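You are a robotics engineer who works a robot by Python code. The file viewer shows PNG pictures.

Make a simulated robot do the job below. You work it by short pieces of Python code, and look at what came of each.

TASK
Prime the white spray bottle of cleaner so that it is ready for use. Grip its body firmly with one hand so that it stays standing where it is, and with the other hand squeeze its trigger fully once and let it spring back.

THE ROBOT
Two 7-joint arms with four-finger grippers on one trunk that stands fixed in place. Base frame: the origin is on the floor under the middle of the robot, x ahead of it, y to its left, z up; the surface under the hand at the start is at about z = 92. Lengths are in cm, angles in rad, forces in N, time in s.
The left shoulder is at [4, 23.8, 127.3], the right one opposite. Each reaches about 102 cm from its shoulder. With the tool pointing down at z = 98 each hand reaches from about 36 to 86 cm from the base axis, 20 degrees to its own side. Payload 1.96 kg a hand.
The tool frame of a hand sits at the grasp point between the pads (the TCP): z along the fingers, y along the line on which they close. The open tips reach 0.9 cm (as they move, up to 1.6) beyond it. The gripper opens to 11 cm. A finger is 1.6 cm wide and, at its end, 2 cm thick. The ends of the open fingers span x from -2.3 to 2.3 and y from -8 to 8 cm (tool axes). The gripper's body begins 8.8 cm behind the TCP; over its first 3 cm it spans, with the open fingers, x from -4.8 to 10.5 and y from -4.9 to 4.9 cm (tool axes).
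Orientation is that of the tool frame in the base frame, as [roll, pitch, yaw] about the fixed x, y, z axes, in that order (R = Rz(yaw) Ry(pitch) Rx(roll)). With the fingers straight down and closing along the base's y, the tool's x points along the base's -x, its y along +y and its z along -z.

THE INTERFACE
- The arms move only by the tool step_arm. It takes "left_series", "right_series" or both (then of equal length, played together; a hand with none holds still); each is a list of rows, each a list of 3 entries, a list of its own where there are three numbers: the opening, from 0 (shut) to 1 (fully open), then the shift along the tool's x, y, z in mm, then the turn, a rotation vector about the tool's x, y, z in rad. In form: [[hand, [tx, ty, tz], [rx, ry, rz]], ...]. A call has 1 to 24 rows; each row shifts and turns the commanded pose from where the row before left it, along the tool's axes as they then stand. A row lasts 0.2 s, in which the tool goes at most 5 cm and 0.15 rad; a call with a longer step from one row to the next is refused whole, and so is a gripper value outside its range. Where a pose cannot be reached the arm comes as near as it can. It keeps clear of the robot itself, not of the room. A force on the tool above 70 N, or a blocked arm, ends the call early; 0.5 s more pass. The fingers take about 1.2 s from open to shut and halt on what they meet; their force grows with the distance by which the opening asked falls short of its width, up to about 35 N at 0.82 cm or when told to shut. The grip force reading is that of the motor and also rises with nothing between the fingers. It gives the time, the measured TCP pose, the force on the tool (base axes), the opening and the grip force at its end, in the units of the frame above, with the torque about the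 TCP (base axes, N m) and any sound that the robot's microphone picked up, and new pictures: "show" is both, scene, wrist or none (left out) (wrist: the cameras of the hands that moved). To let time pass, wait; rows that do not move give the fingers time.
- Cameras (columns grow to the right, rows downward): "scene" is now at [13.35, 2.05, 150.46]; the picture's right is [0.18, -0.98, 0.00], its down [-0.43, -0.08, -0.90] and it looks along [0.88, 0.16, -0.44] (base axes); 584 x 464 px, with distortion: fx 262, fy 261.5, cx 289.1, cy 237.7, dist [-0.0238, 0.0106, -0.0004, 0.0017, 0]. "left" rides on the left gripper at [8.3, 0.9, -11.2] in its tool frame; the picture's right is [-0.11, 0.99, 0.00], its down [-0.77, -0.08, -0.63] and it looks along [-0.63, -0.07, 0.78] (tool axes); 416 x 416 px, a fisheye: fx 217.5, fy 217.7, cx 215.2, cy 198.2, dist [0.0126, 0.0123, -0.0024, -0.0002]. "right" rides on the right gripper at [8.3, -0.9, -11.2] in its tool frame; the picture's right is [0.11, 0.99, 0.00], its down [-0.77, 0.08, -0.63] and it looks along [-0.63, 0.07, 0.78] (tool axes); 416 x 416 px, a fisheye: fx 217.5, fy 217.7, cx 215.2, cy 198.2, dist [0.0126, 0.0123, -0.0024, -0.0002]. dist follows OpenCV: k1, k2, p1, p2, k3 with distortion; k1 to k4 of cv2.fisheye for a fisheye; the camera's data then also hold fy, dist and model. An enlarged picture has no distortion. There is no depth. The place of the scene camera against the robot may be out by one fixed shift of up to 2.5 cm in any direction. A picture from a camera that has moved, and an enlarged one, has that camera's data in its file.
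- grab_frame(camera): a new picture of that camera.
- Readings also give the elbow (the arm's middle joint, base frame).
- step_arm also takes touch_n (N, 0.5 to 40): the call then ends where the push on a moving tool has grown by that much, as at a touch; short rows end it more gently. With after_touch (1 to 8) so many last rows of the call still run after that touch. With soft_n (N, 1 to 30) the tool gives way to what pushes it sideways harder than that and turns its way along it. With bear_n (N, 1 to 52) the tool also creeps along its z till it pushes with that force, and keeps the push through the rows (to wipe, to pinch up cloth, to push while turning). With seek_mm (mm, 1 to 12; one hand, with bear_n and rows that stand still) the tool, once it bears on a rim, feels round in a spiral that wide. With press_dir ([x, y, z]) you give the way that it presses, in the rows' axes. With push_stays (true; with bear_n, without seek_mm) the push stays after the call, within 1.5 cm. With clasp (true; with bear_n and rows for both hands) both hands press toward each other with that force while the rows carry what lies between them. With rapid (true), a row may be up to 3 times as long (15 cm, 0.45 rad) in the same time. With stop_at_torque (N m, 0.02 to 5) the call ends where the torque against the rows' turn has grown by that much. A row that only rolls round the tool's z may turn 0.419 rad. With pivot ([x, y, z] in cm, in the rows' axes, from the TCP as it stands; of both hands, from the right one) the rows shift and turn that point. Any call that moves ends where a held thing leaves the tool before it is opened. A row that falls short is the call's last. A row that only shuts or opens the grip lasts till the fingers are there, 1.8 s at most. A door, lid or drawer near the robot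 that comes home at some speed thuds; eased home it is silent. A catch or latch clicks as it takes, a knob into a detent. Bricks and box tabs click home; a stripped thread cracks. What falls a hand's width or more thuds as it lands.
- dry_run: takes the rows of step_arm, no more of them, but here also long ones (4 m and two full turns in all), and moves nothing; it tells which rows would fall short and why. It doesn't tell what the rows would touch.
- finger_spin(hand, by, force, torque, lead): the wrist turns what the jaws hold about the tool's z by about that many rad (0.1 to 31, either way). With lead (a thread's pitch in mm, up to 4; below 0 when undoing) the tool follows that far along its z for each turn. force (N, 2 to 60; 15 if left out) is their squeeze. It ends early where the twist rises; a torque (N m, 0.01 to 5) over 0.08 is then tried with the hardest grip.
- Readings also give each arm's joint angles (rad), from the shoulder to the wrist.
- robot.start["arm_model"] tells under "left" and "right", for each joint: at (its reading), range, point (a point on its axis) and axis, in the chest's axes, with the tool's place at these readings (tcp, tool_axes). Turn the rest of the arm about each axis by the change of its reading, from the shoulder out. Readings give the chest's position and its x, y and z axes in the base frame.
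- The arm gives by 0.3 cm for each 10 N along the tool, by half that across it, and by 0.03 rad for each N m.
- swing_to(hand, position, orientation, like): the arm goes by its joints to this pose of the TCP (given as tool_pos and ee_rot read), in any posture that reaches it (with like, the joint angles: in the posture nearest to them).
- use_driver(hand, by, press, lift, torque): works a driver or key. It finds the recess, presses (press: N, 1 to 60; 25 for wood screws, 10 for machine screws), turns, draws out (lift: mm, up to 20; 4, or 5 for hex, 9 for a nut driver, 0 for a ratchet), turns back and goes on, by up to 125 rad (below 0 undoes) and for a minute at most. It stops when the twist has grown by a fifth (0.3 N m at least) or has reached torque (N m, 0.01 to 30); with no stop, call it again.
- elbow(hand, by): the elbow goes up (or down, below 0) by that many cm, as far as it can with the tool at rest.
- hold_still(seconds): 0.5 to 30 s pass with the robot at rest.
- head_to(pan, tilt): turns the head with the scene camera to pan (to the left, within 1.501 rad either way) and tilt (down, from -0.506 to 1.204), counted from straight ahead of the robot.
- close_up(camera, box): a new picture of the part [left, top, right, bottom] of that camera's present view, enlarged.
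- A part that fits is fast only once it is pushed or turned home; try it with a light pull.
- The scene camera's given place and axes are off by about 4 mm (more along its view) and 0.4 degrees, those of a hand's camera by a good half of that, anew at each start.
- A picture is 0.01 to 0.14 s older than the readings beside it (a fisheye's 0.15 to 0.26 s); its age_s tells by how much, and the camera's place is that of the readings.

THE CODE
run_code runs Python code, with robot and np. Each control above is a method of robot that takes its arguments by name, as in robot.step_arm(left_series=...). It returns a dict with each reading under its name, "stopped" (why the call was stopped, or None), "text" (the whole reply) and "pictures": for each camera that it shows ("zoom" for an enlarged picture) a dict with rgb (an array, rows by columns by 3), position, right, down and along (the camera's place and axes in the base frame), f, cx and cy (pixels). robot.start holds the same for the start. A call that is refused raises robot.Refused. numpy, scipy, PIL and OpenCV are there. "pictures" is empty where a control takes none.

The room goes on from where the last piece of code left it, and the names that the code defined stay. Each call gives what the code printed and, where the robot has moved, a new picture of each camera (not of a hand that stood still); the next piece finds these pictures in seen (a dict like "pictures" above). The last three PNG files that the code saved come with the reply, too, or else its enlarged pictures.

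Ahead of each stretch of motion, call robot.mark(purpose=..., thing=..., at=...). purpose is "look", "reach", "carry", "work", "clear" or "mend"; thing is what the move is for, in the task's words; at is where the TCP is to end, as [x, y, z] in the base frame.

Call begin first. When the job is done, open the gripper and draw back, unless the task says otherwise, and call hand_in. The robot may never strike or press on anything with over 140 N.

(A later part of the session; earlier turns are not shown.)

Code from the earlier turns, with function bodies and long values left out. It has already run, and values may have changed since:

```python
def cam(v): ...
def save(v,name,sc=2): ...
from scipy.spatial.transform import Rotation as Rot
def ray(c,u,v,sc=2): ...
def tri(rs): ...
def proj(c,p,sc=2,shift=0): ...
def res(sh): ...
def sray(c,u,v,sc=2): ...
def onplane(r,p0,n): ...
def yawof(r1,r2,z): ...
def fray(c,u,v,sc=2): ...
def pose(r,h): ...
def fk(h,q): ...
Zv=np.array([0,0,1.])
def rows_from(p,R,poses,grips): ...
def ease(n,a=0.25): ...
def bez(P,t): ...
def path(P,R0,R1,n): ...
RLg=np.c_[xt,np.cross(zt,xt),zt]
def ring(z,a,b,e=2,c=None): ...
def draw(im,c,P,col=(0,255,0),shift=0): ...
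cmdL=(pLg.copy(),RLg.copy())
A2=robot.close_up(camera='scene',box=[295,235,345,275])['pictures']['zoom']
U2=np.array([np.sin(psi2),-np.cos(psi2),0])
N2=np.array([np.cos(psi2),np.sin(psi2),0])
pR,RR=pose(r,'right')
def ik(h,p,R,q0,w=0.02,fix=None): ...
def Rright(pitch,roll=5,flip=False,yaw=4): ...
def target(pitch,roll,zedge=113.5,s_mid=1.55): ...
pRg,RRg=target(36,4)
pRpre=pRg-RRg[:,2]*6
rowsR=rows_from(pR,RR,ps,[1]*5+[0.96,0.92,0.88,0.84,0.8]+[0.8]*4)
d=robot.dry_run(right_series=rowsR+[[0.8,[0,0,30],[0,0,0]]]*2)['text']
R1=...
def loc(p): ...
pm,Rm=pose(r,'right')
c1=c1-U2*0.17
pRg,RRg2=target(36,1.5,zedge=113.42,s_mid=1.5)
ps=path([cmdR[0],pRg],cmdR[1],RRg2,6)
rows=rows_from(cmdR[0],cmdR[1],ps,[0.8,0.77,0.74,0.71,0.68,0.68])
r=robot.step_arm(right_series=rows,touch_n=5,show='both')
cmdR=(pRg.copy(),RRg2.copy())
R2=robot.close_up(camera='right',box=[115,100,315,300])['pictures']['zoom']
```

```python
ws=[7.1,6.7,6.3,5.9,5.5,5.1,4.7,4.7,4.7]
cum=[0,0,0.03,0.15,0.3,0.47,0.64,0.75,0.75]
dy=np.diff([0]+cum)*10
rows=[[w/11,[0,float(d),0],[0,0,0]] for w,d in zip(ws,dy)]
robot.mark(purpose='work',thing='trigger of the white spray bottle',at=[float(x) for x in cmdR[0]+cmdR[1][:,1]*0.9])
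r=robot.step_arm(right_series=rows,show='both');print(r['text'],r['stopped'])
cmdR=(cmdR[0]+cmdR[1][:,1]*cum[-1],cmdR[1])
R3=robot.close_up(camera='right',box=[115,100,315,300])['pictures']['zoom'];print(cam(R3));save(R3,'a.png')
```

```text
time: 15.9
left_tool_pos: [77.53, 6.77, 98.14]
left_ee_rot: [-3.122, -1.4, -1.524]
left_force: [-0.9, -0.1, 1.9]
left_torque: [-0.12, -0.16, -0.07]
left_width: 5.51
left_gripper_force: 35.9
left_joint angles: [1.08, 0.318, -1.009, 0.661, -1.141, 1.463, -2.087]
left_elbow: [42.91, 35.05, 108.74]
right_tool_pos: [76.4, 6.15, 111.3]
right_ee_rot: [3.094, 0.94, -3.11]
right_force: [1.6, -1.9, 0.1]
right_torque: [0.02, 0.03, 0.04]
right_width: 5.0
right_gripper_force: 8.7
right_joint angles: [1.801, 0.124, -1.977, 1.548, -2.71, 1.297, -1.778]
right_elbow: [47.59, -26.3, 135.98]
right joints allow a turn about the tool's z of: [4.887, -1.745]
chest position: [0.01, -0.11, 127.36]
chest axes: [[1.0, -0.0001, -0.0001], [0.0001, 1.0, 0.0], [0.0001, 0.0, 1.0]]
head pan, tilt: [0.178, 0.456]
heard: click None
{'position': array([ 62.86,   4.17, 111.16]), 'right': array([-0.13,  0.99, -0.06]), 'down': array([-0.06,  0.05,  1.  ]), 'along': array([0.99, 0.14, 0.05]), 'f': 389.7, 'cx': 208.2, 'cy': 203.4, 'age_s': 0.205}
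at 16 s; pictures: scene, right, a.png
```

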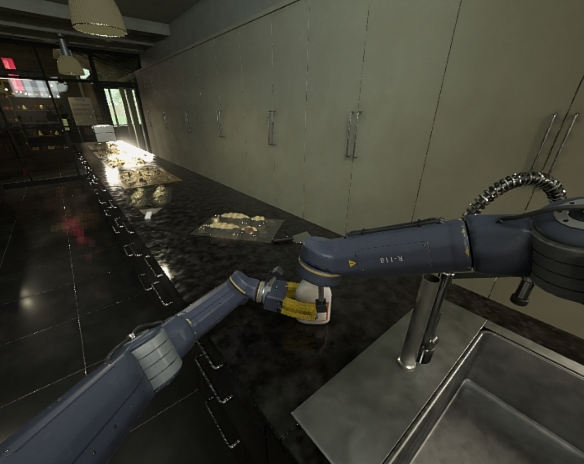

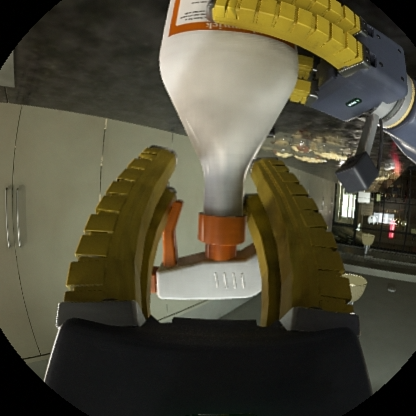

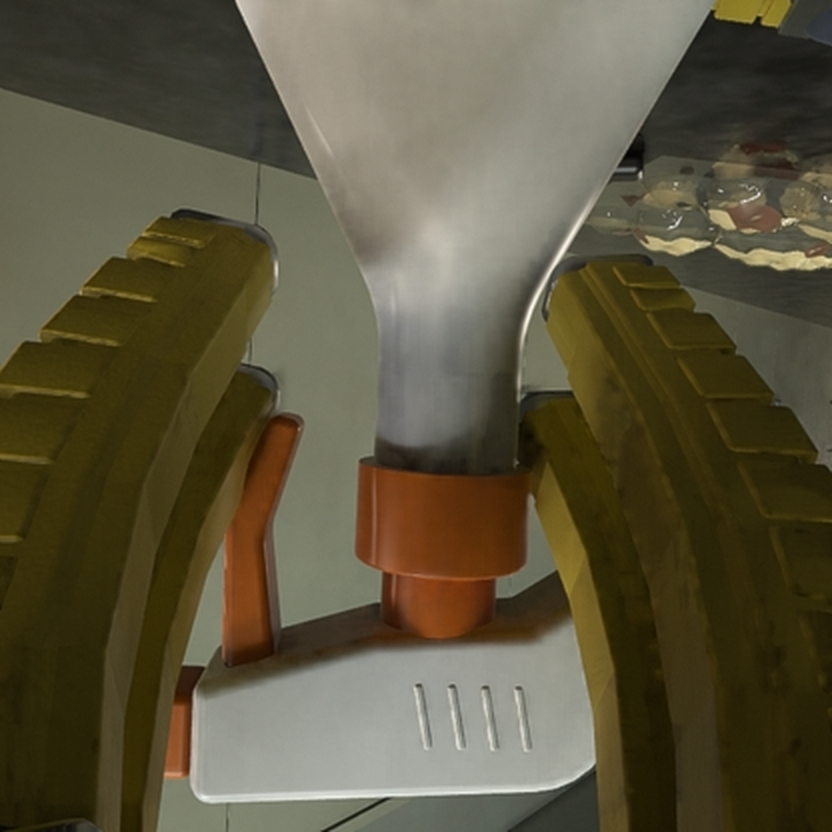

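```python
rows=[[4.25/11,[0,0.3,0],[0,0,0]],[4.25/11,[0,0.7,0],[0,0,0]],[4.25/11,[0,0,0],[0,0,0]]]
r=robot.step_arm(right_series=rows,show='wrist');print(r['text'],r['stopped'])
cmdR=(cmdR[0]+cmdR[1][:,1]*0.1,cmdR[1])
R4=robot.close_up(camera='right',box=[115,100,315,300])['pictures']['zoom'];print(cam(R4));save(R4,'a.png')
```

```text
time: 17.1
left_tool_pos: [77.55, 6.75, 98.13]
left_ee_rot: [-3.115, -1.394, -1.529]
left_force: [-2.9, 0.0, 3.3]
left_torque: [-0.02, -0.16, 0.0]
left_width: 5.51
left_gripper_force: 34.9
left_joint angles: [1.08, 0.319, -1.009, 0.67, -1.143, 1.452, -2.079]
left_elbow: [42.73, 35.14, 108.37]
right_tool_pos: [76.63, 6.29, 111.3]
right_ee_rot: [3.085, 0.94, -3.117]
right_force: [1.8, -0.6, -0.7]
right_torque: [0.18, 0.01, -0.05]
right_width: 4.56
right_gripper_force: 10.8
right_joint angles: [1.799, 0.124, -1.974, 1.546, -2.709, 1.295, -1.775]
right_elbow: [47.41, -26.2, 136.21]
right joints allow a turn about the tool's z of: [4.887, -1.745]
chest position: [0.01, -0.11, 127.36]
chest axes: [[1.0, 0.0, -0.0001], [0.0, 1.0, 0.0], [0.0001, 0.0, 1.0]]
head pan, tilt: [0.178, 0.456] None
{'position': array([ 62.75,   4.23, 111.17]), 'right': array([-0.13,  0.99, -0.05]), 'down': array([-0.06,  0.05,  1.  ]), 'along': array([0.99, 0.13, 0.05]), 'f': 389.7, 'cx': 208.2, 'cy': 203.4, 'age_s': 0.201}
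at 17 s; pictures: scene, right, a.png
```

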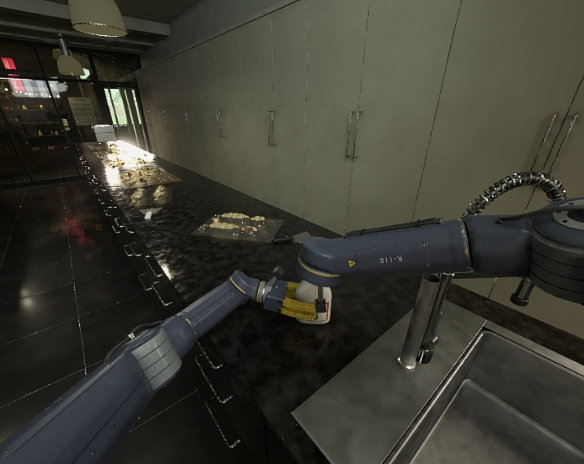

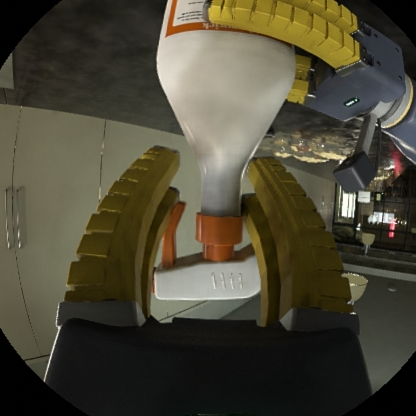

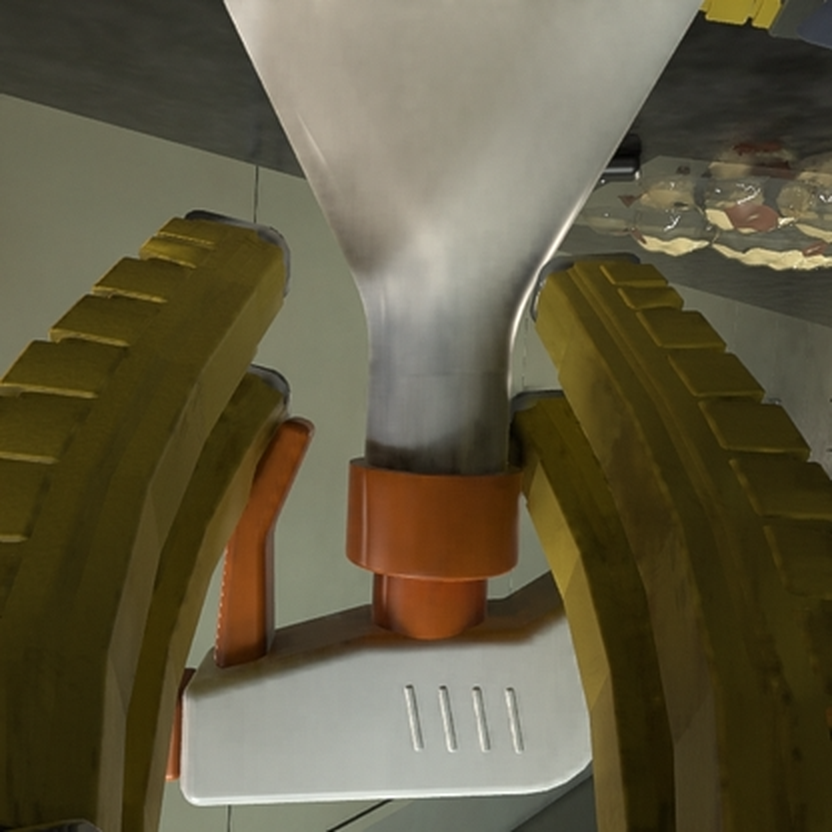

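```python
rows=[[3.65/11,[0,0.6,0],[0,0,0]],[3.65/11,[0,1.4,0],[0,0,0]],[3.65/11,[0,0,0],[0,0,0]]]
r=robot.step_arm(right_series=rows,show='wrist');print(r['text'],r['stopped'])
cmdR=(cmdR[0]+cmdR[1][:,1]*0.2,cmdR[1])
R5=robot.close_up(camera='right',box=[115,100,315,300])['pictures']['zoom'];print(cam(R5));save(R5,'a.png')
```

```text
time: 18.1
left_tool_pos: [77.5, 6.72, 98.01]
left_ee_rot: [-3.112, -1.399, -1.53]
left_force: [-2.6, 1.4, 3.4]
left_torque: [-0.13, -0.24, 0.03]
left_width: 5.51
left_gripper_force: 35.1
left_joint angles: [1.079, 0.319, -1.005, 0.668, -1.14, 1.456, -2.082]
left_elbow: [42.74, 35.22, 108.62]
right_tool_pos: [76.58, 6.49, 111.29]
right_ee_rot: [3.1, 0.937, -3.109]
right_force: [2.8, -2.0, -0.3]
right_torque: [0.01, 0.1, -0.02]
right_width: 4.43
right_gripper_force: 26.4
right_joint angles: [1.801, 0.113, -1.977, 1.536, -2.702, 1.299, -1.784]
right_elbow: [47.31, -25.83, 135.88]
right joints allow a turn about the tool's z of: [4.887, -1.745]
chest position: [0.01, -0.11, 127.36]
chest axes: [[1.0, -0.0001, -0.0001], [0.0001, 1.0, 0.0], [0.0001, 0.0, 1.0]]
head pan, tilt: [0.178, 0.456] None
{'position': array([ 62.88,   4.57, 111.23]), 'right': array([-0.13,  0.99, -0.06]), 'down': array([-0.05,  0.05,  1.  ]), 'along': array([0.99, 0.13, 0.05]), 'f': 389.7, 'cx': 208.2, 'cy': 203.4, 'age_s': 0.23}
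at 18 s; pictures: scene, a.png
```

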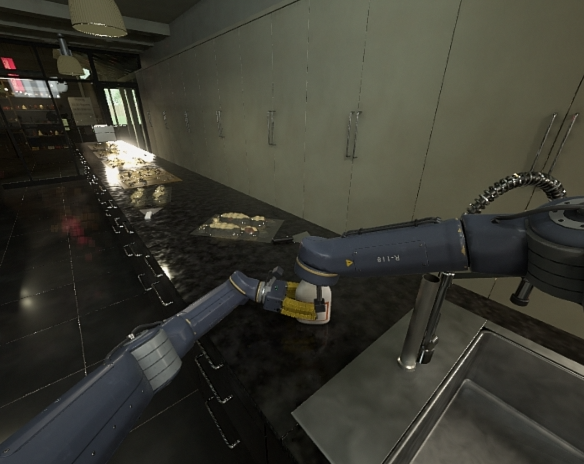

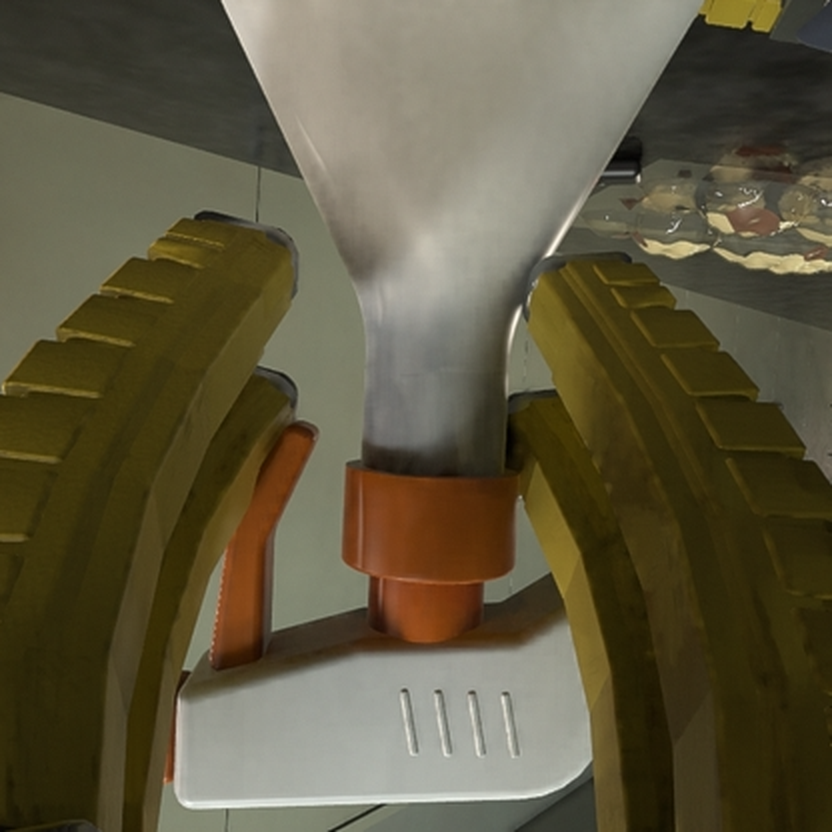

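```python
ws=[4.3,4.8,5.3,5.8,6.4,7.1,7.8,7.8]
cum=[0.05,0.18,0.38,0.6,0.83,1.0,1.1,1.1]
dy=-np.diff([0]+cum)*10
rows=[[w/11,[0,float(d),0],[0,0,0]] for w,d in zip(ws,dy)]
pe=cmdR[0]-cmdR[1][:,1]*cum[-1]
robot.mark(purpose='work',thing='trigger of the white spray bottle',at=[float(x) for x in pe])
r=robot.step_arm(right_series=rows,show='wrist');print(r['text'],r['stopped'])
cmdR=(pe,cmdR[1])
R6=robot.close_up(camera='right',box=[115,100,315,300])['pictures']['zoom'];print(cam(R6));save(R6,'a.png')
```

```text
time: 19.9
left_tool_pos: [77.58, 6.68, 98.01]
left_ee_rot: [3.141, -1.391, -1.505]
left_force: [2.2, 0.1, 0.8]
left_torque: [0.15, 0.03, -0.05]
left_width: 5.47
left_gripper_force: 35.0
left_joint angles: [1.084, 0.316, -1.014, 0.658, -1.145, 1.464, -2.082]
left_elbow: [42.86, 34.72, 108.86]
right_tool_pos: [76.59, 5.49, 111.54]
right_ee_rot: [3.092, 0.946, -3.113]
right_force: [-0.6, 0.1, -0.3]
right_torque: [-0.04, 0.01, -0.01]
right_width: 7.85
right_gripper_force: 1.8
right_joint angles: [1.805, 0.138, -1.979, 1.562, -2.716, 1.293, -1.772]
right_elbow: [47.49, -26.7, 136.13]
right joints allow a turn about the tool's z of: [4.887, -1.745]
chest position: [0.0, -0.11, 127.36]
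chest axes: [[1.0, 0.0001, 0.0], [-0.0001, 1.0, 0.0], [0.0, 0.0, 1.0]]
head pan, tilt: [0.178, 0.456] None
{'position': array([ 62.8 ,   3.58, 111.34]), 'right': array([-0.13,  0.99, -0.06]), 'down': array([-0.06,  0.05,  1.  ]), 'along': array([0.99, 0.13, 0.05]), 'f': 389.7, 'cx': 208.2, 'cy': 203.4, 'age_s': 0.223}
at 20 s; pictures: scene, right, a.png
```

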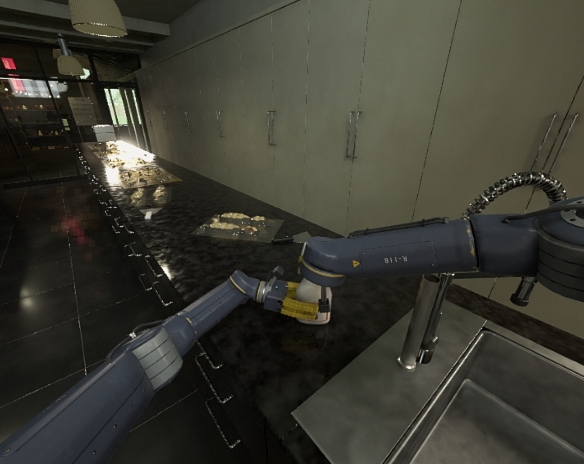

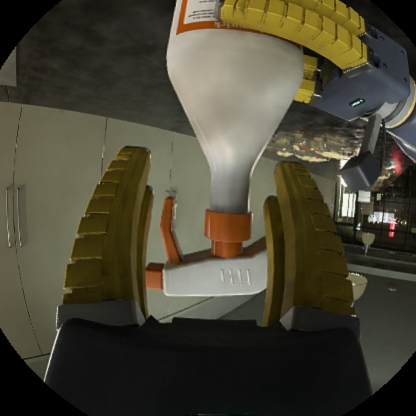

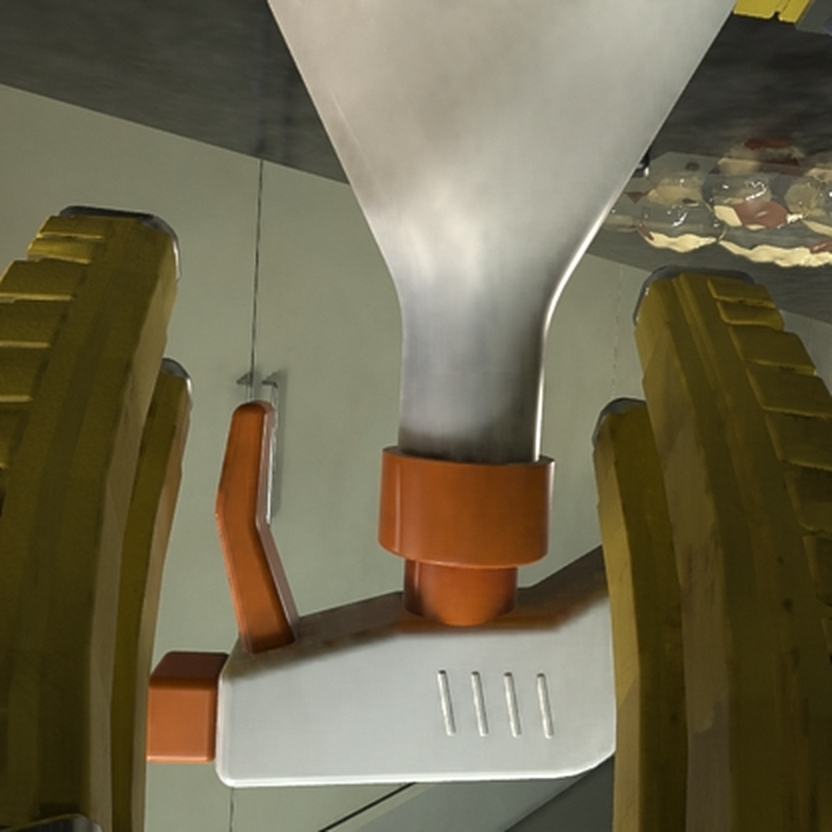

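```python
a=np.radians(30);pe=cmdR[0]+14*(-N2*np.cos(a)+Zv*np.sin(a))
rowsR=rows_from(cmdR[0],cmdR[1],path([cmdR[0],pe],cmdR[1],cmdR[1],7),[0.75,0.8,0.87,0.94,1,1,1])
pl=cmdL[0]-RLg[:,2]*15+Zv*3
rowsL=[[1,[0,0,0],[0,0,0]]]+rows_from(cmdL[0],RLg,path([cmdL[0],cmdL[0]-RLg[:,2]*8,pl],RLg,RLg,7),[1]*7)
d1=robot.dry_run(right_series=rowsR)['text'];d2=robot.dry_run(left_series=rowsL)['text'];print(d1,d2)
if 'every row is in reach' in d1 and 'every row is in reach' in d2:
    robot.mark(purpose='clear',thing='trigger of the white spray bottle',at=[float(x) for x in pe])
    r=robot.step_arm(right_series=rowsR);print(r['right_tool_pos'],r['right_force'],r['stopped'])
    if not r['stopped']:
        robot.mark(purpose='clear',thing='body of the white spray bottle',at=[float(x) for x in pl])
        r=robot.step_arm(left_series=rowsL,show='both');print(r['text'],r['stopped'])
        R7=robot.close_up(camera='right',box=[95,0,335,240])['pictures']['zoom'];save(R7,'a.png')
        S3=robot.close_up(camera='scene',box=[285,285,345,332])['pictures']['zoom'];save(S3,'b.png')
```

```text
every row is in reach every row is in reach
[64.47, 4.63, 118.5] [0.1, 0.3, -0.3] None
time: 24.6
left_tool_pos: [76.61, 21.64, 103.84]
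left_ee_rot: [3.139, -1.394, -1.502]
left_force: [0.1, 0.3, 0.0]
left_torque: [0.02, 0.01, -0.03]
left_width: 11.01
left_gripper_force: 0.1
left_joint angles: [1.152, 0.518, -1.031, 0.661, -1.157, 1.709, -2.164]
left_elbow: [41.0, 43.18, 112.73]
right_tool_pos: [64.49, 4.64, 118.48]
right_ee_rot: [3.088, 0.935, -3.113]
right_force: [0.5, 0.2, -0.4]
right_torque: [-0.01, 0.01, -0.01]
right_width: 10.98
right_gripper_force: 0.1
right_joint angles: [2.004, 0.192, -1.95, 1.955, -2.698, 1.541, -1.676]
right_elbow: [44.4, -29.31, 144.75]
left joints allow a turn about the tool's z of: [0.873, -5.411]
chest position: [-0.01, -0.1, 127.36]
chest axes: [[1.0, 0.0, 0.0001], [0.0, 1.0, -0.0001], [-0.0001, 0.0001, 1.0]]
head pan, tilt: [0.178, 0.456] None
at 25 s; pictures: scene, right, left, a.png, b.png
```

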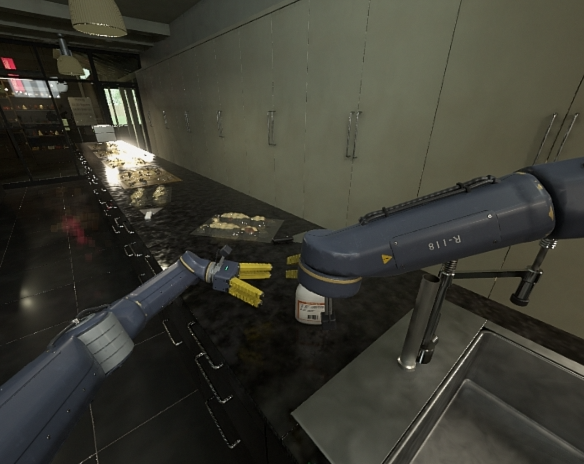

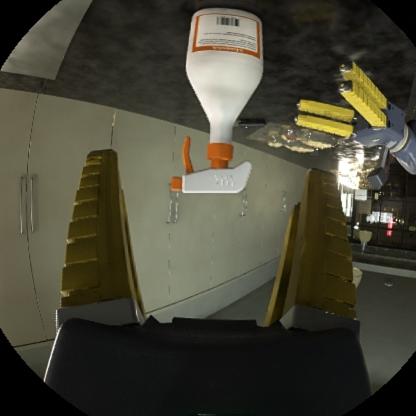

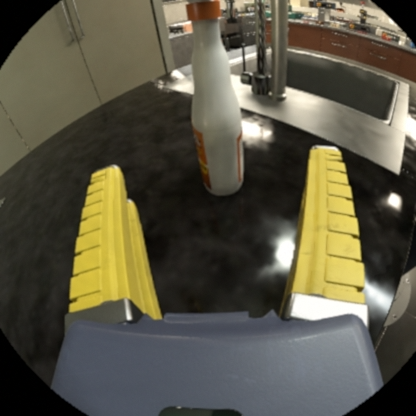

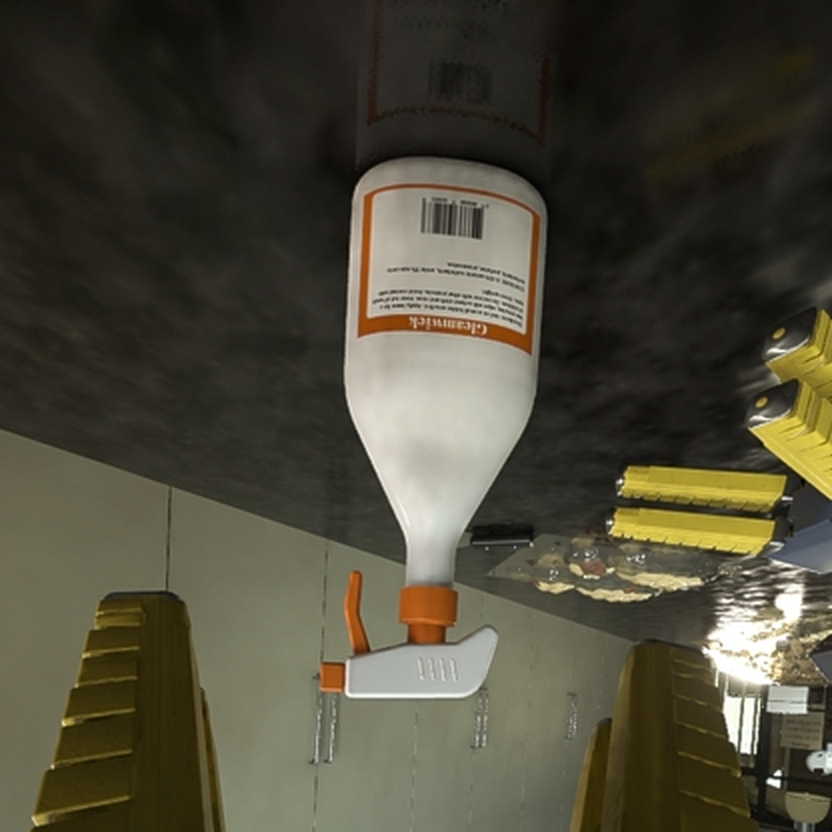

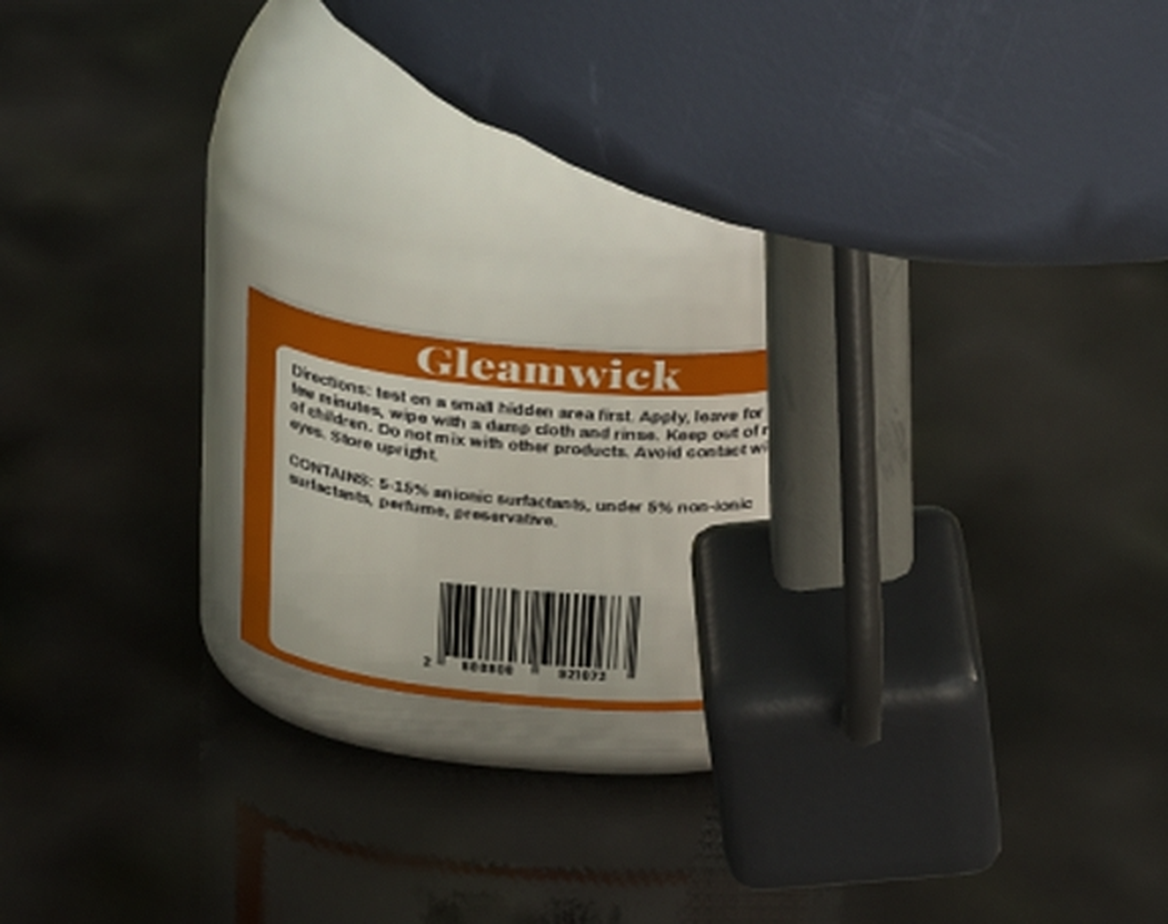

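Request:
hand_in()

```text
Handed in.
```

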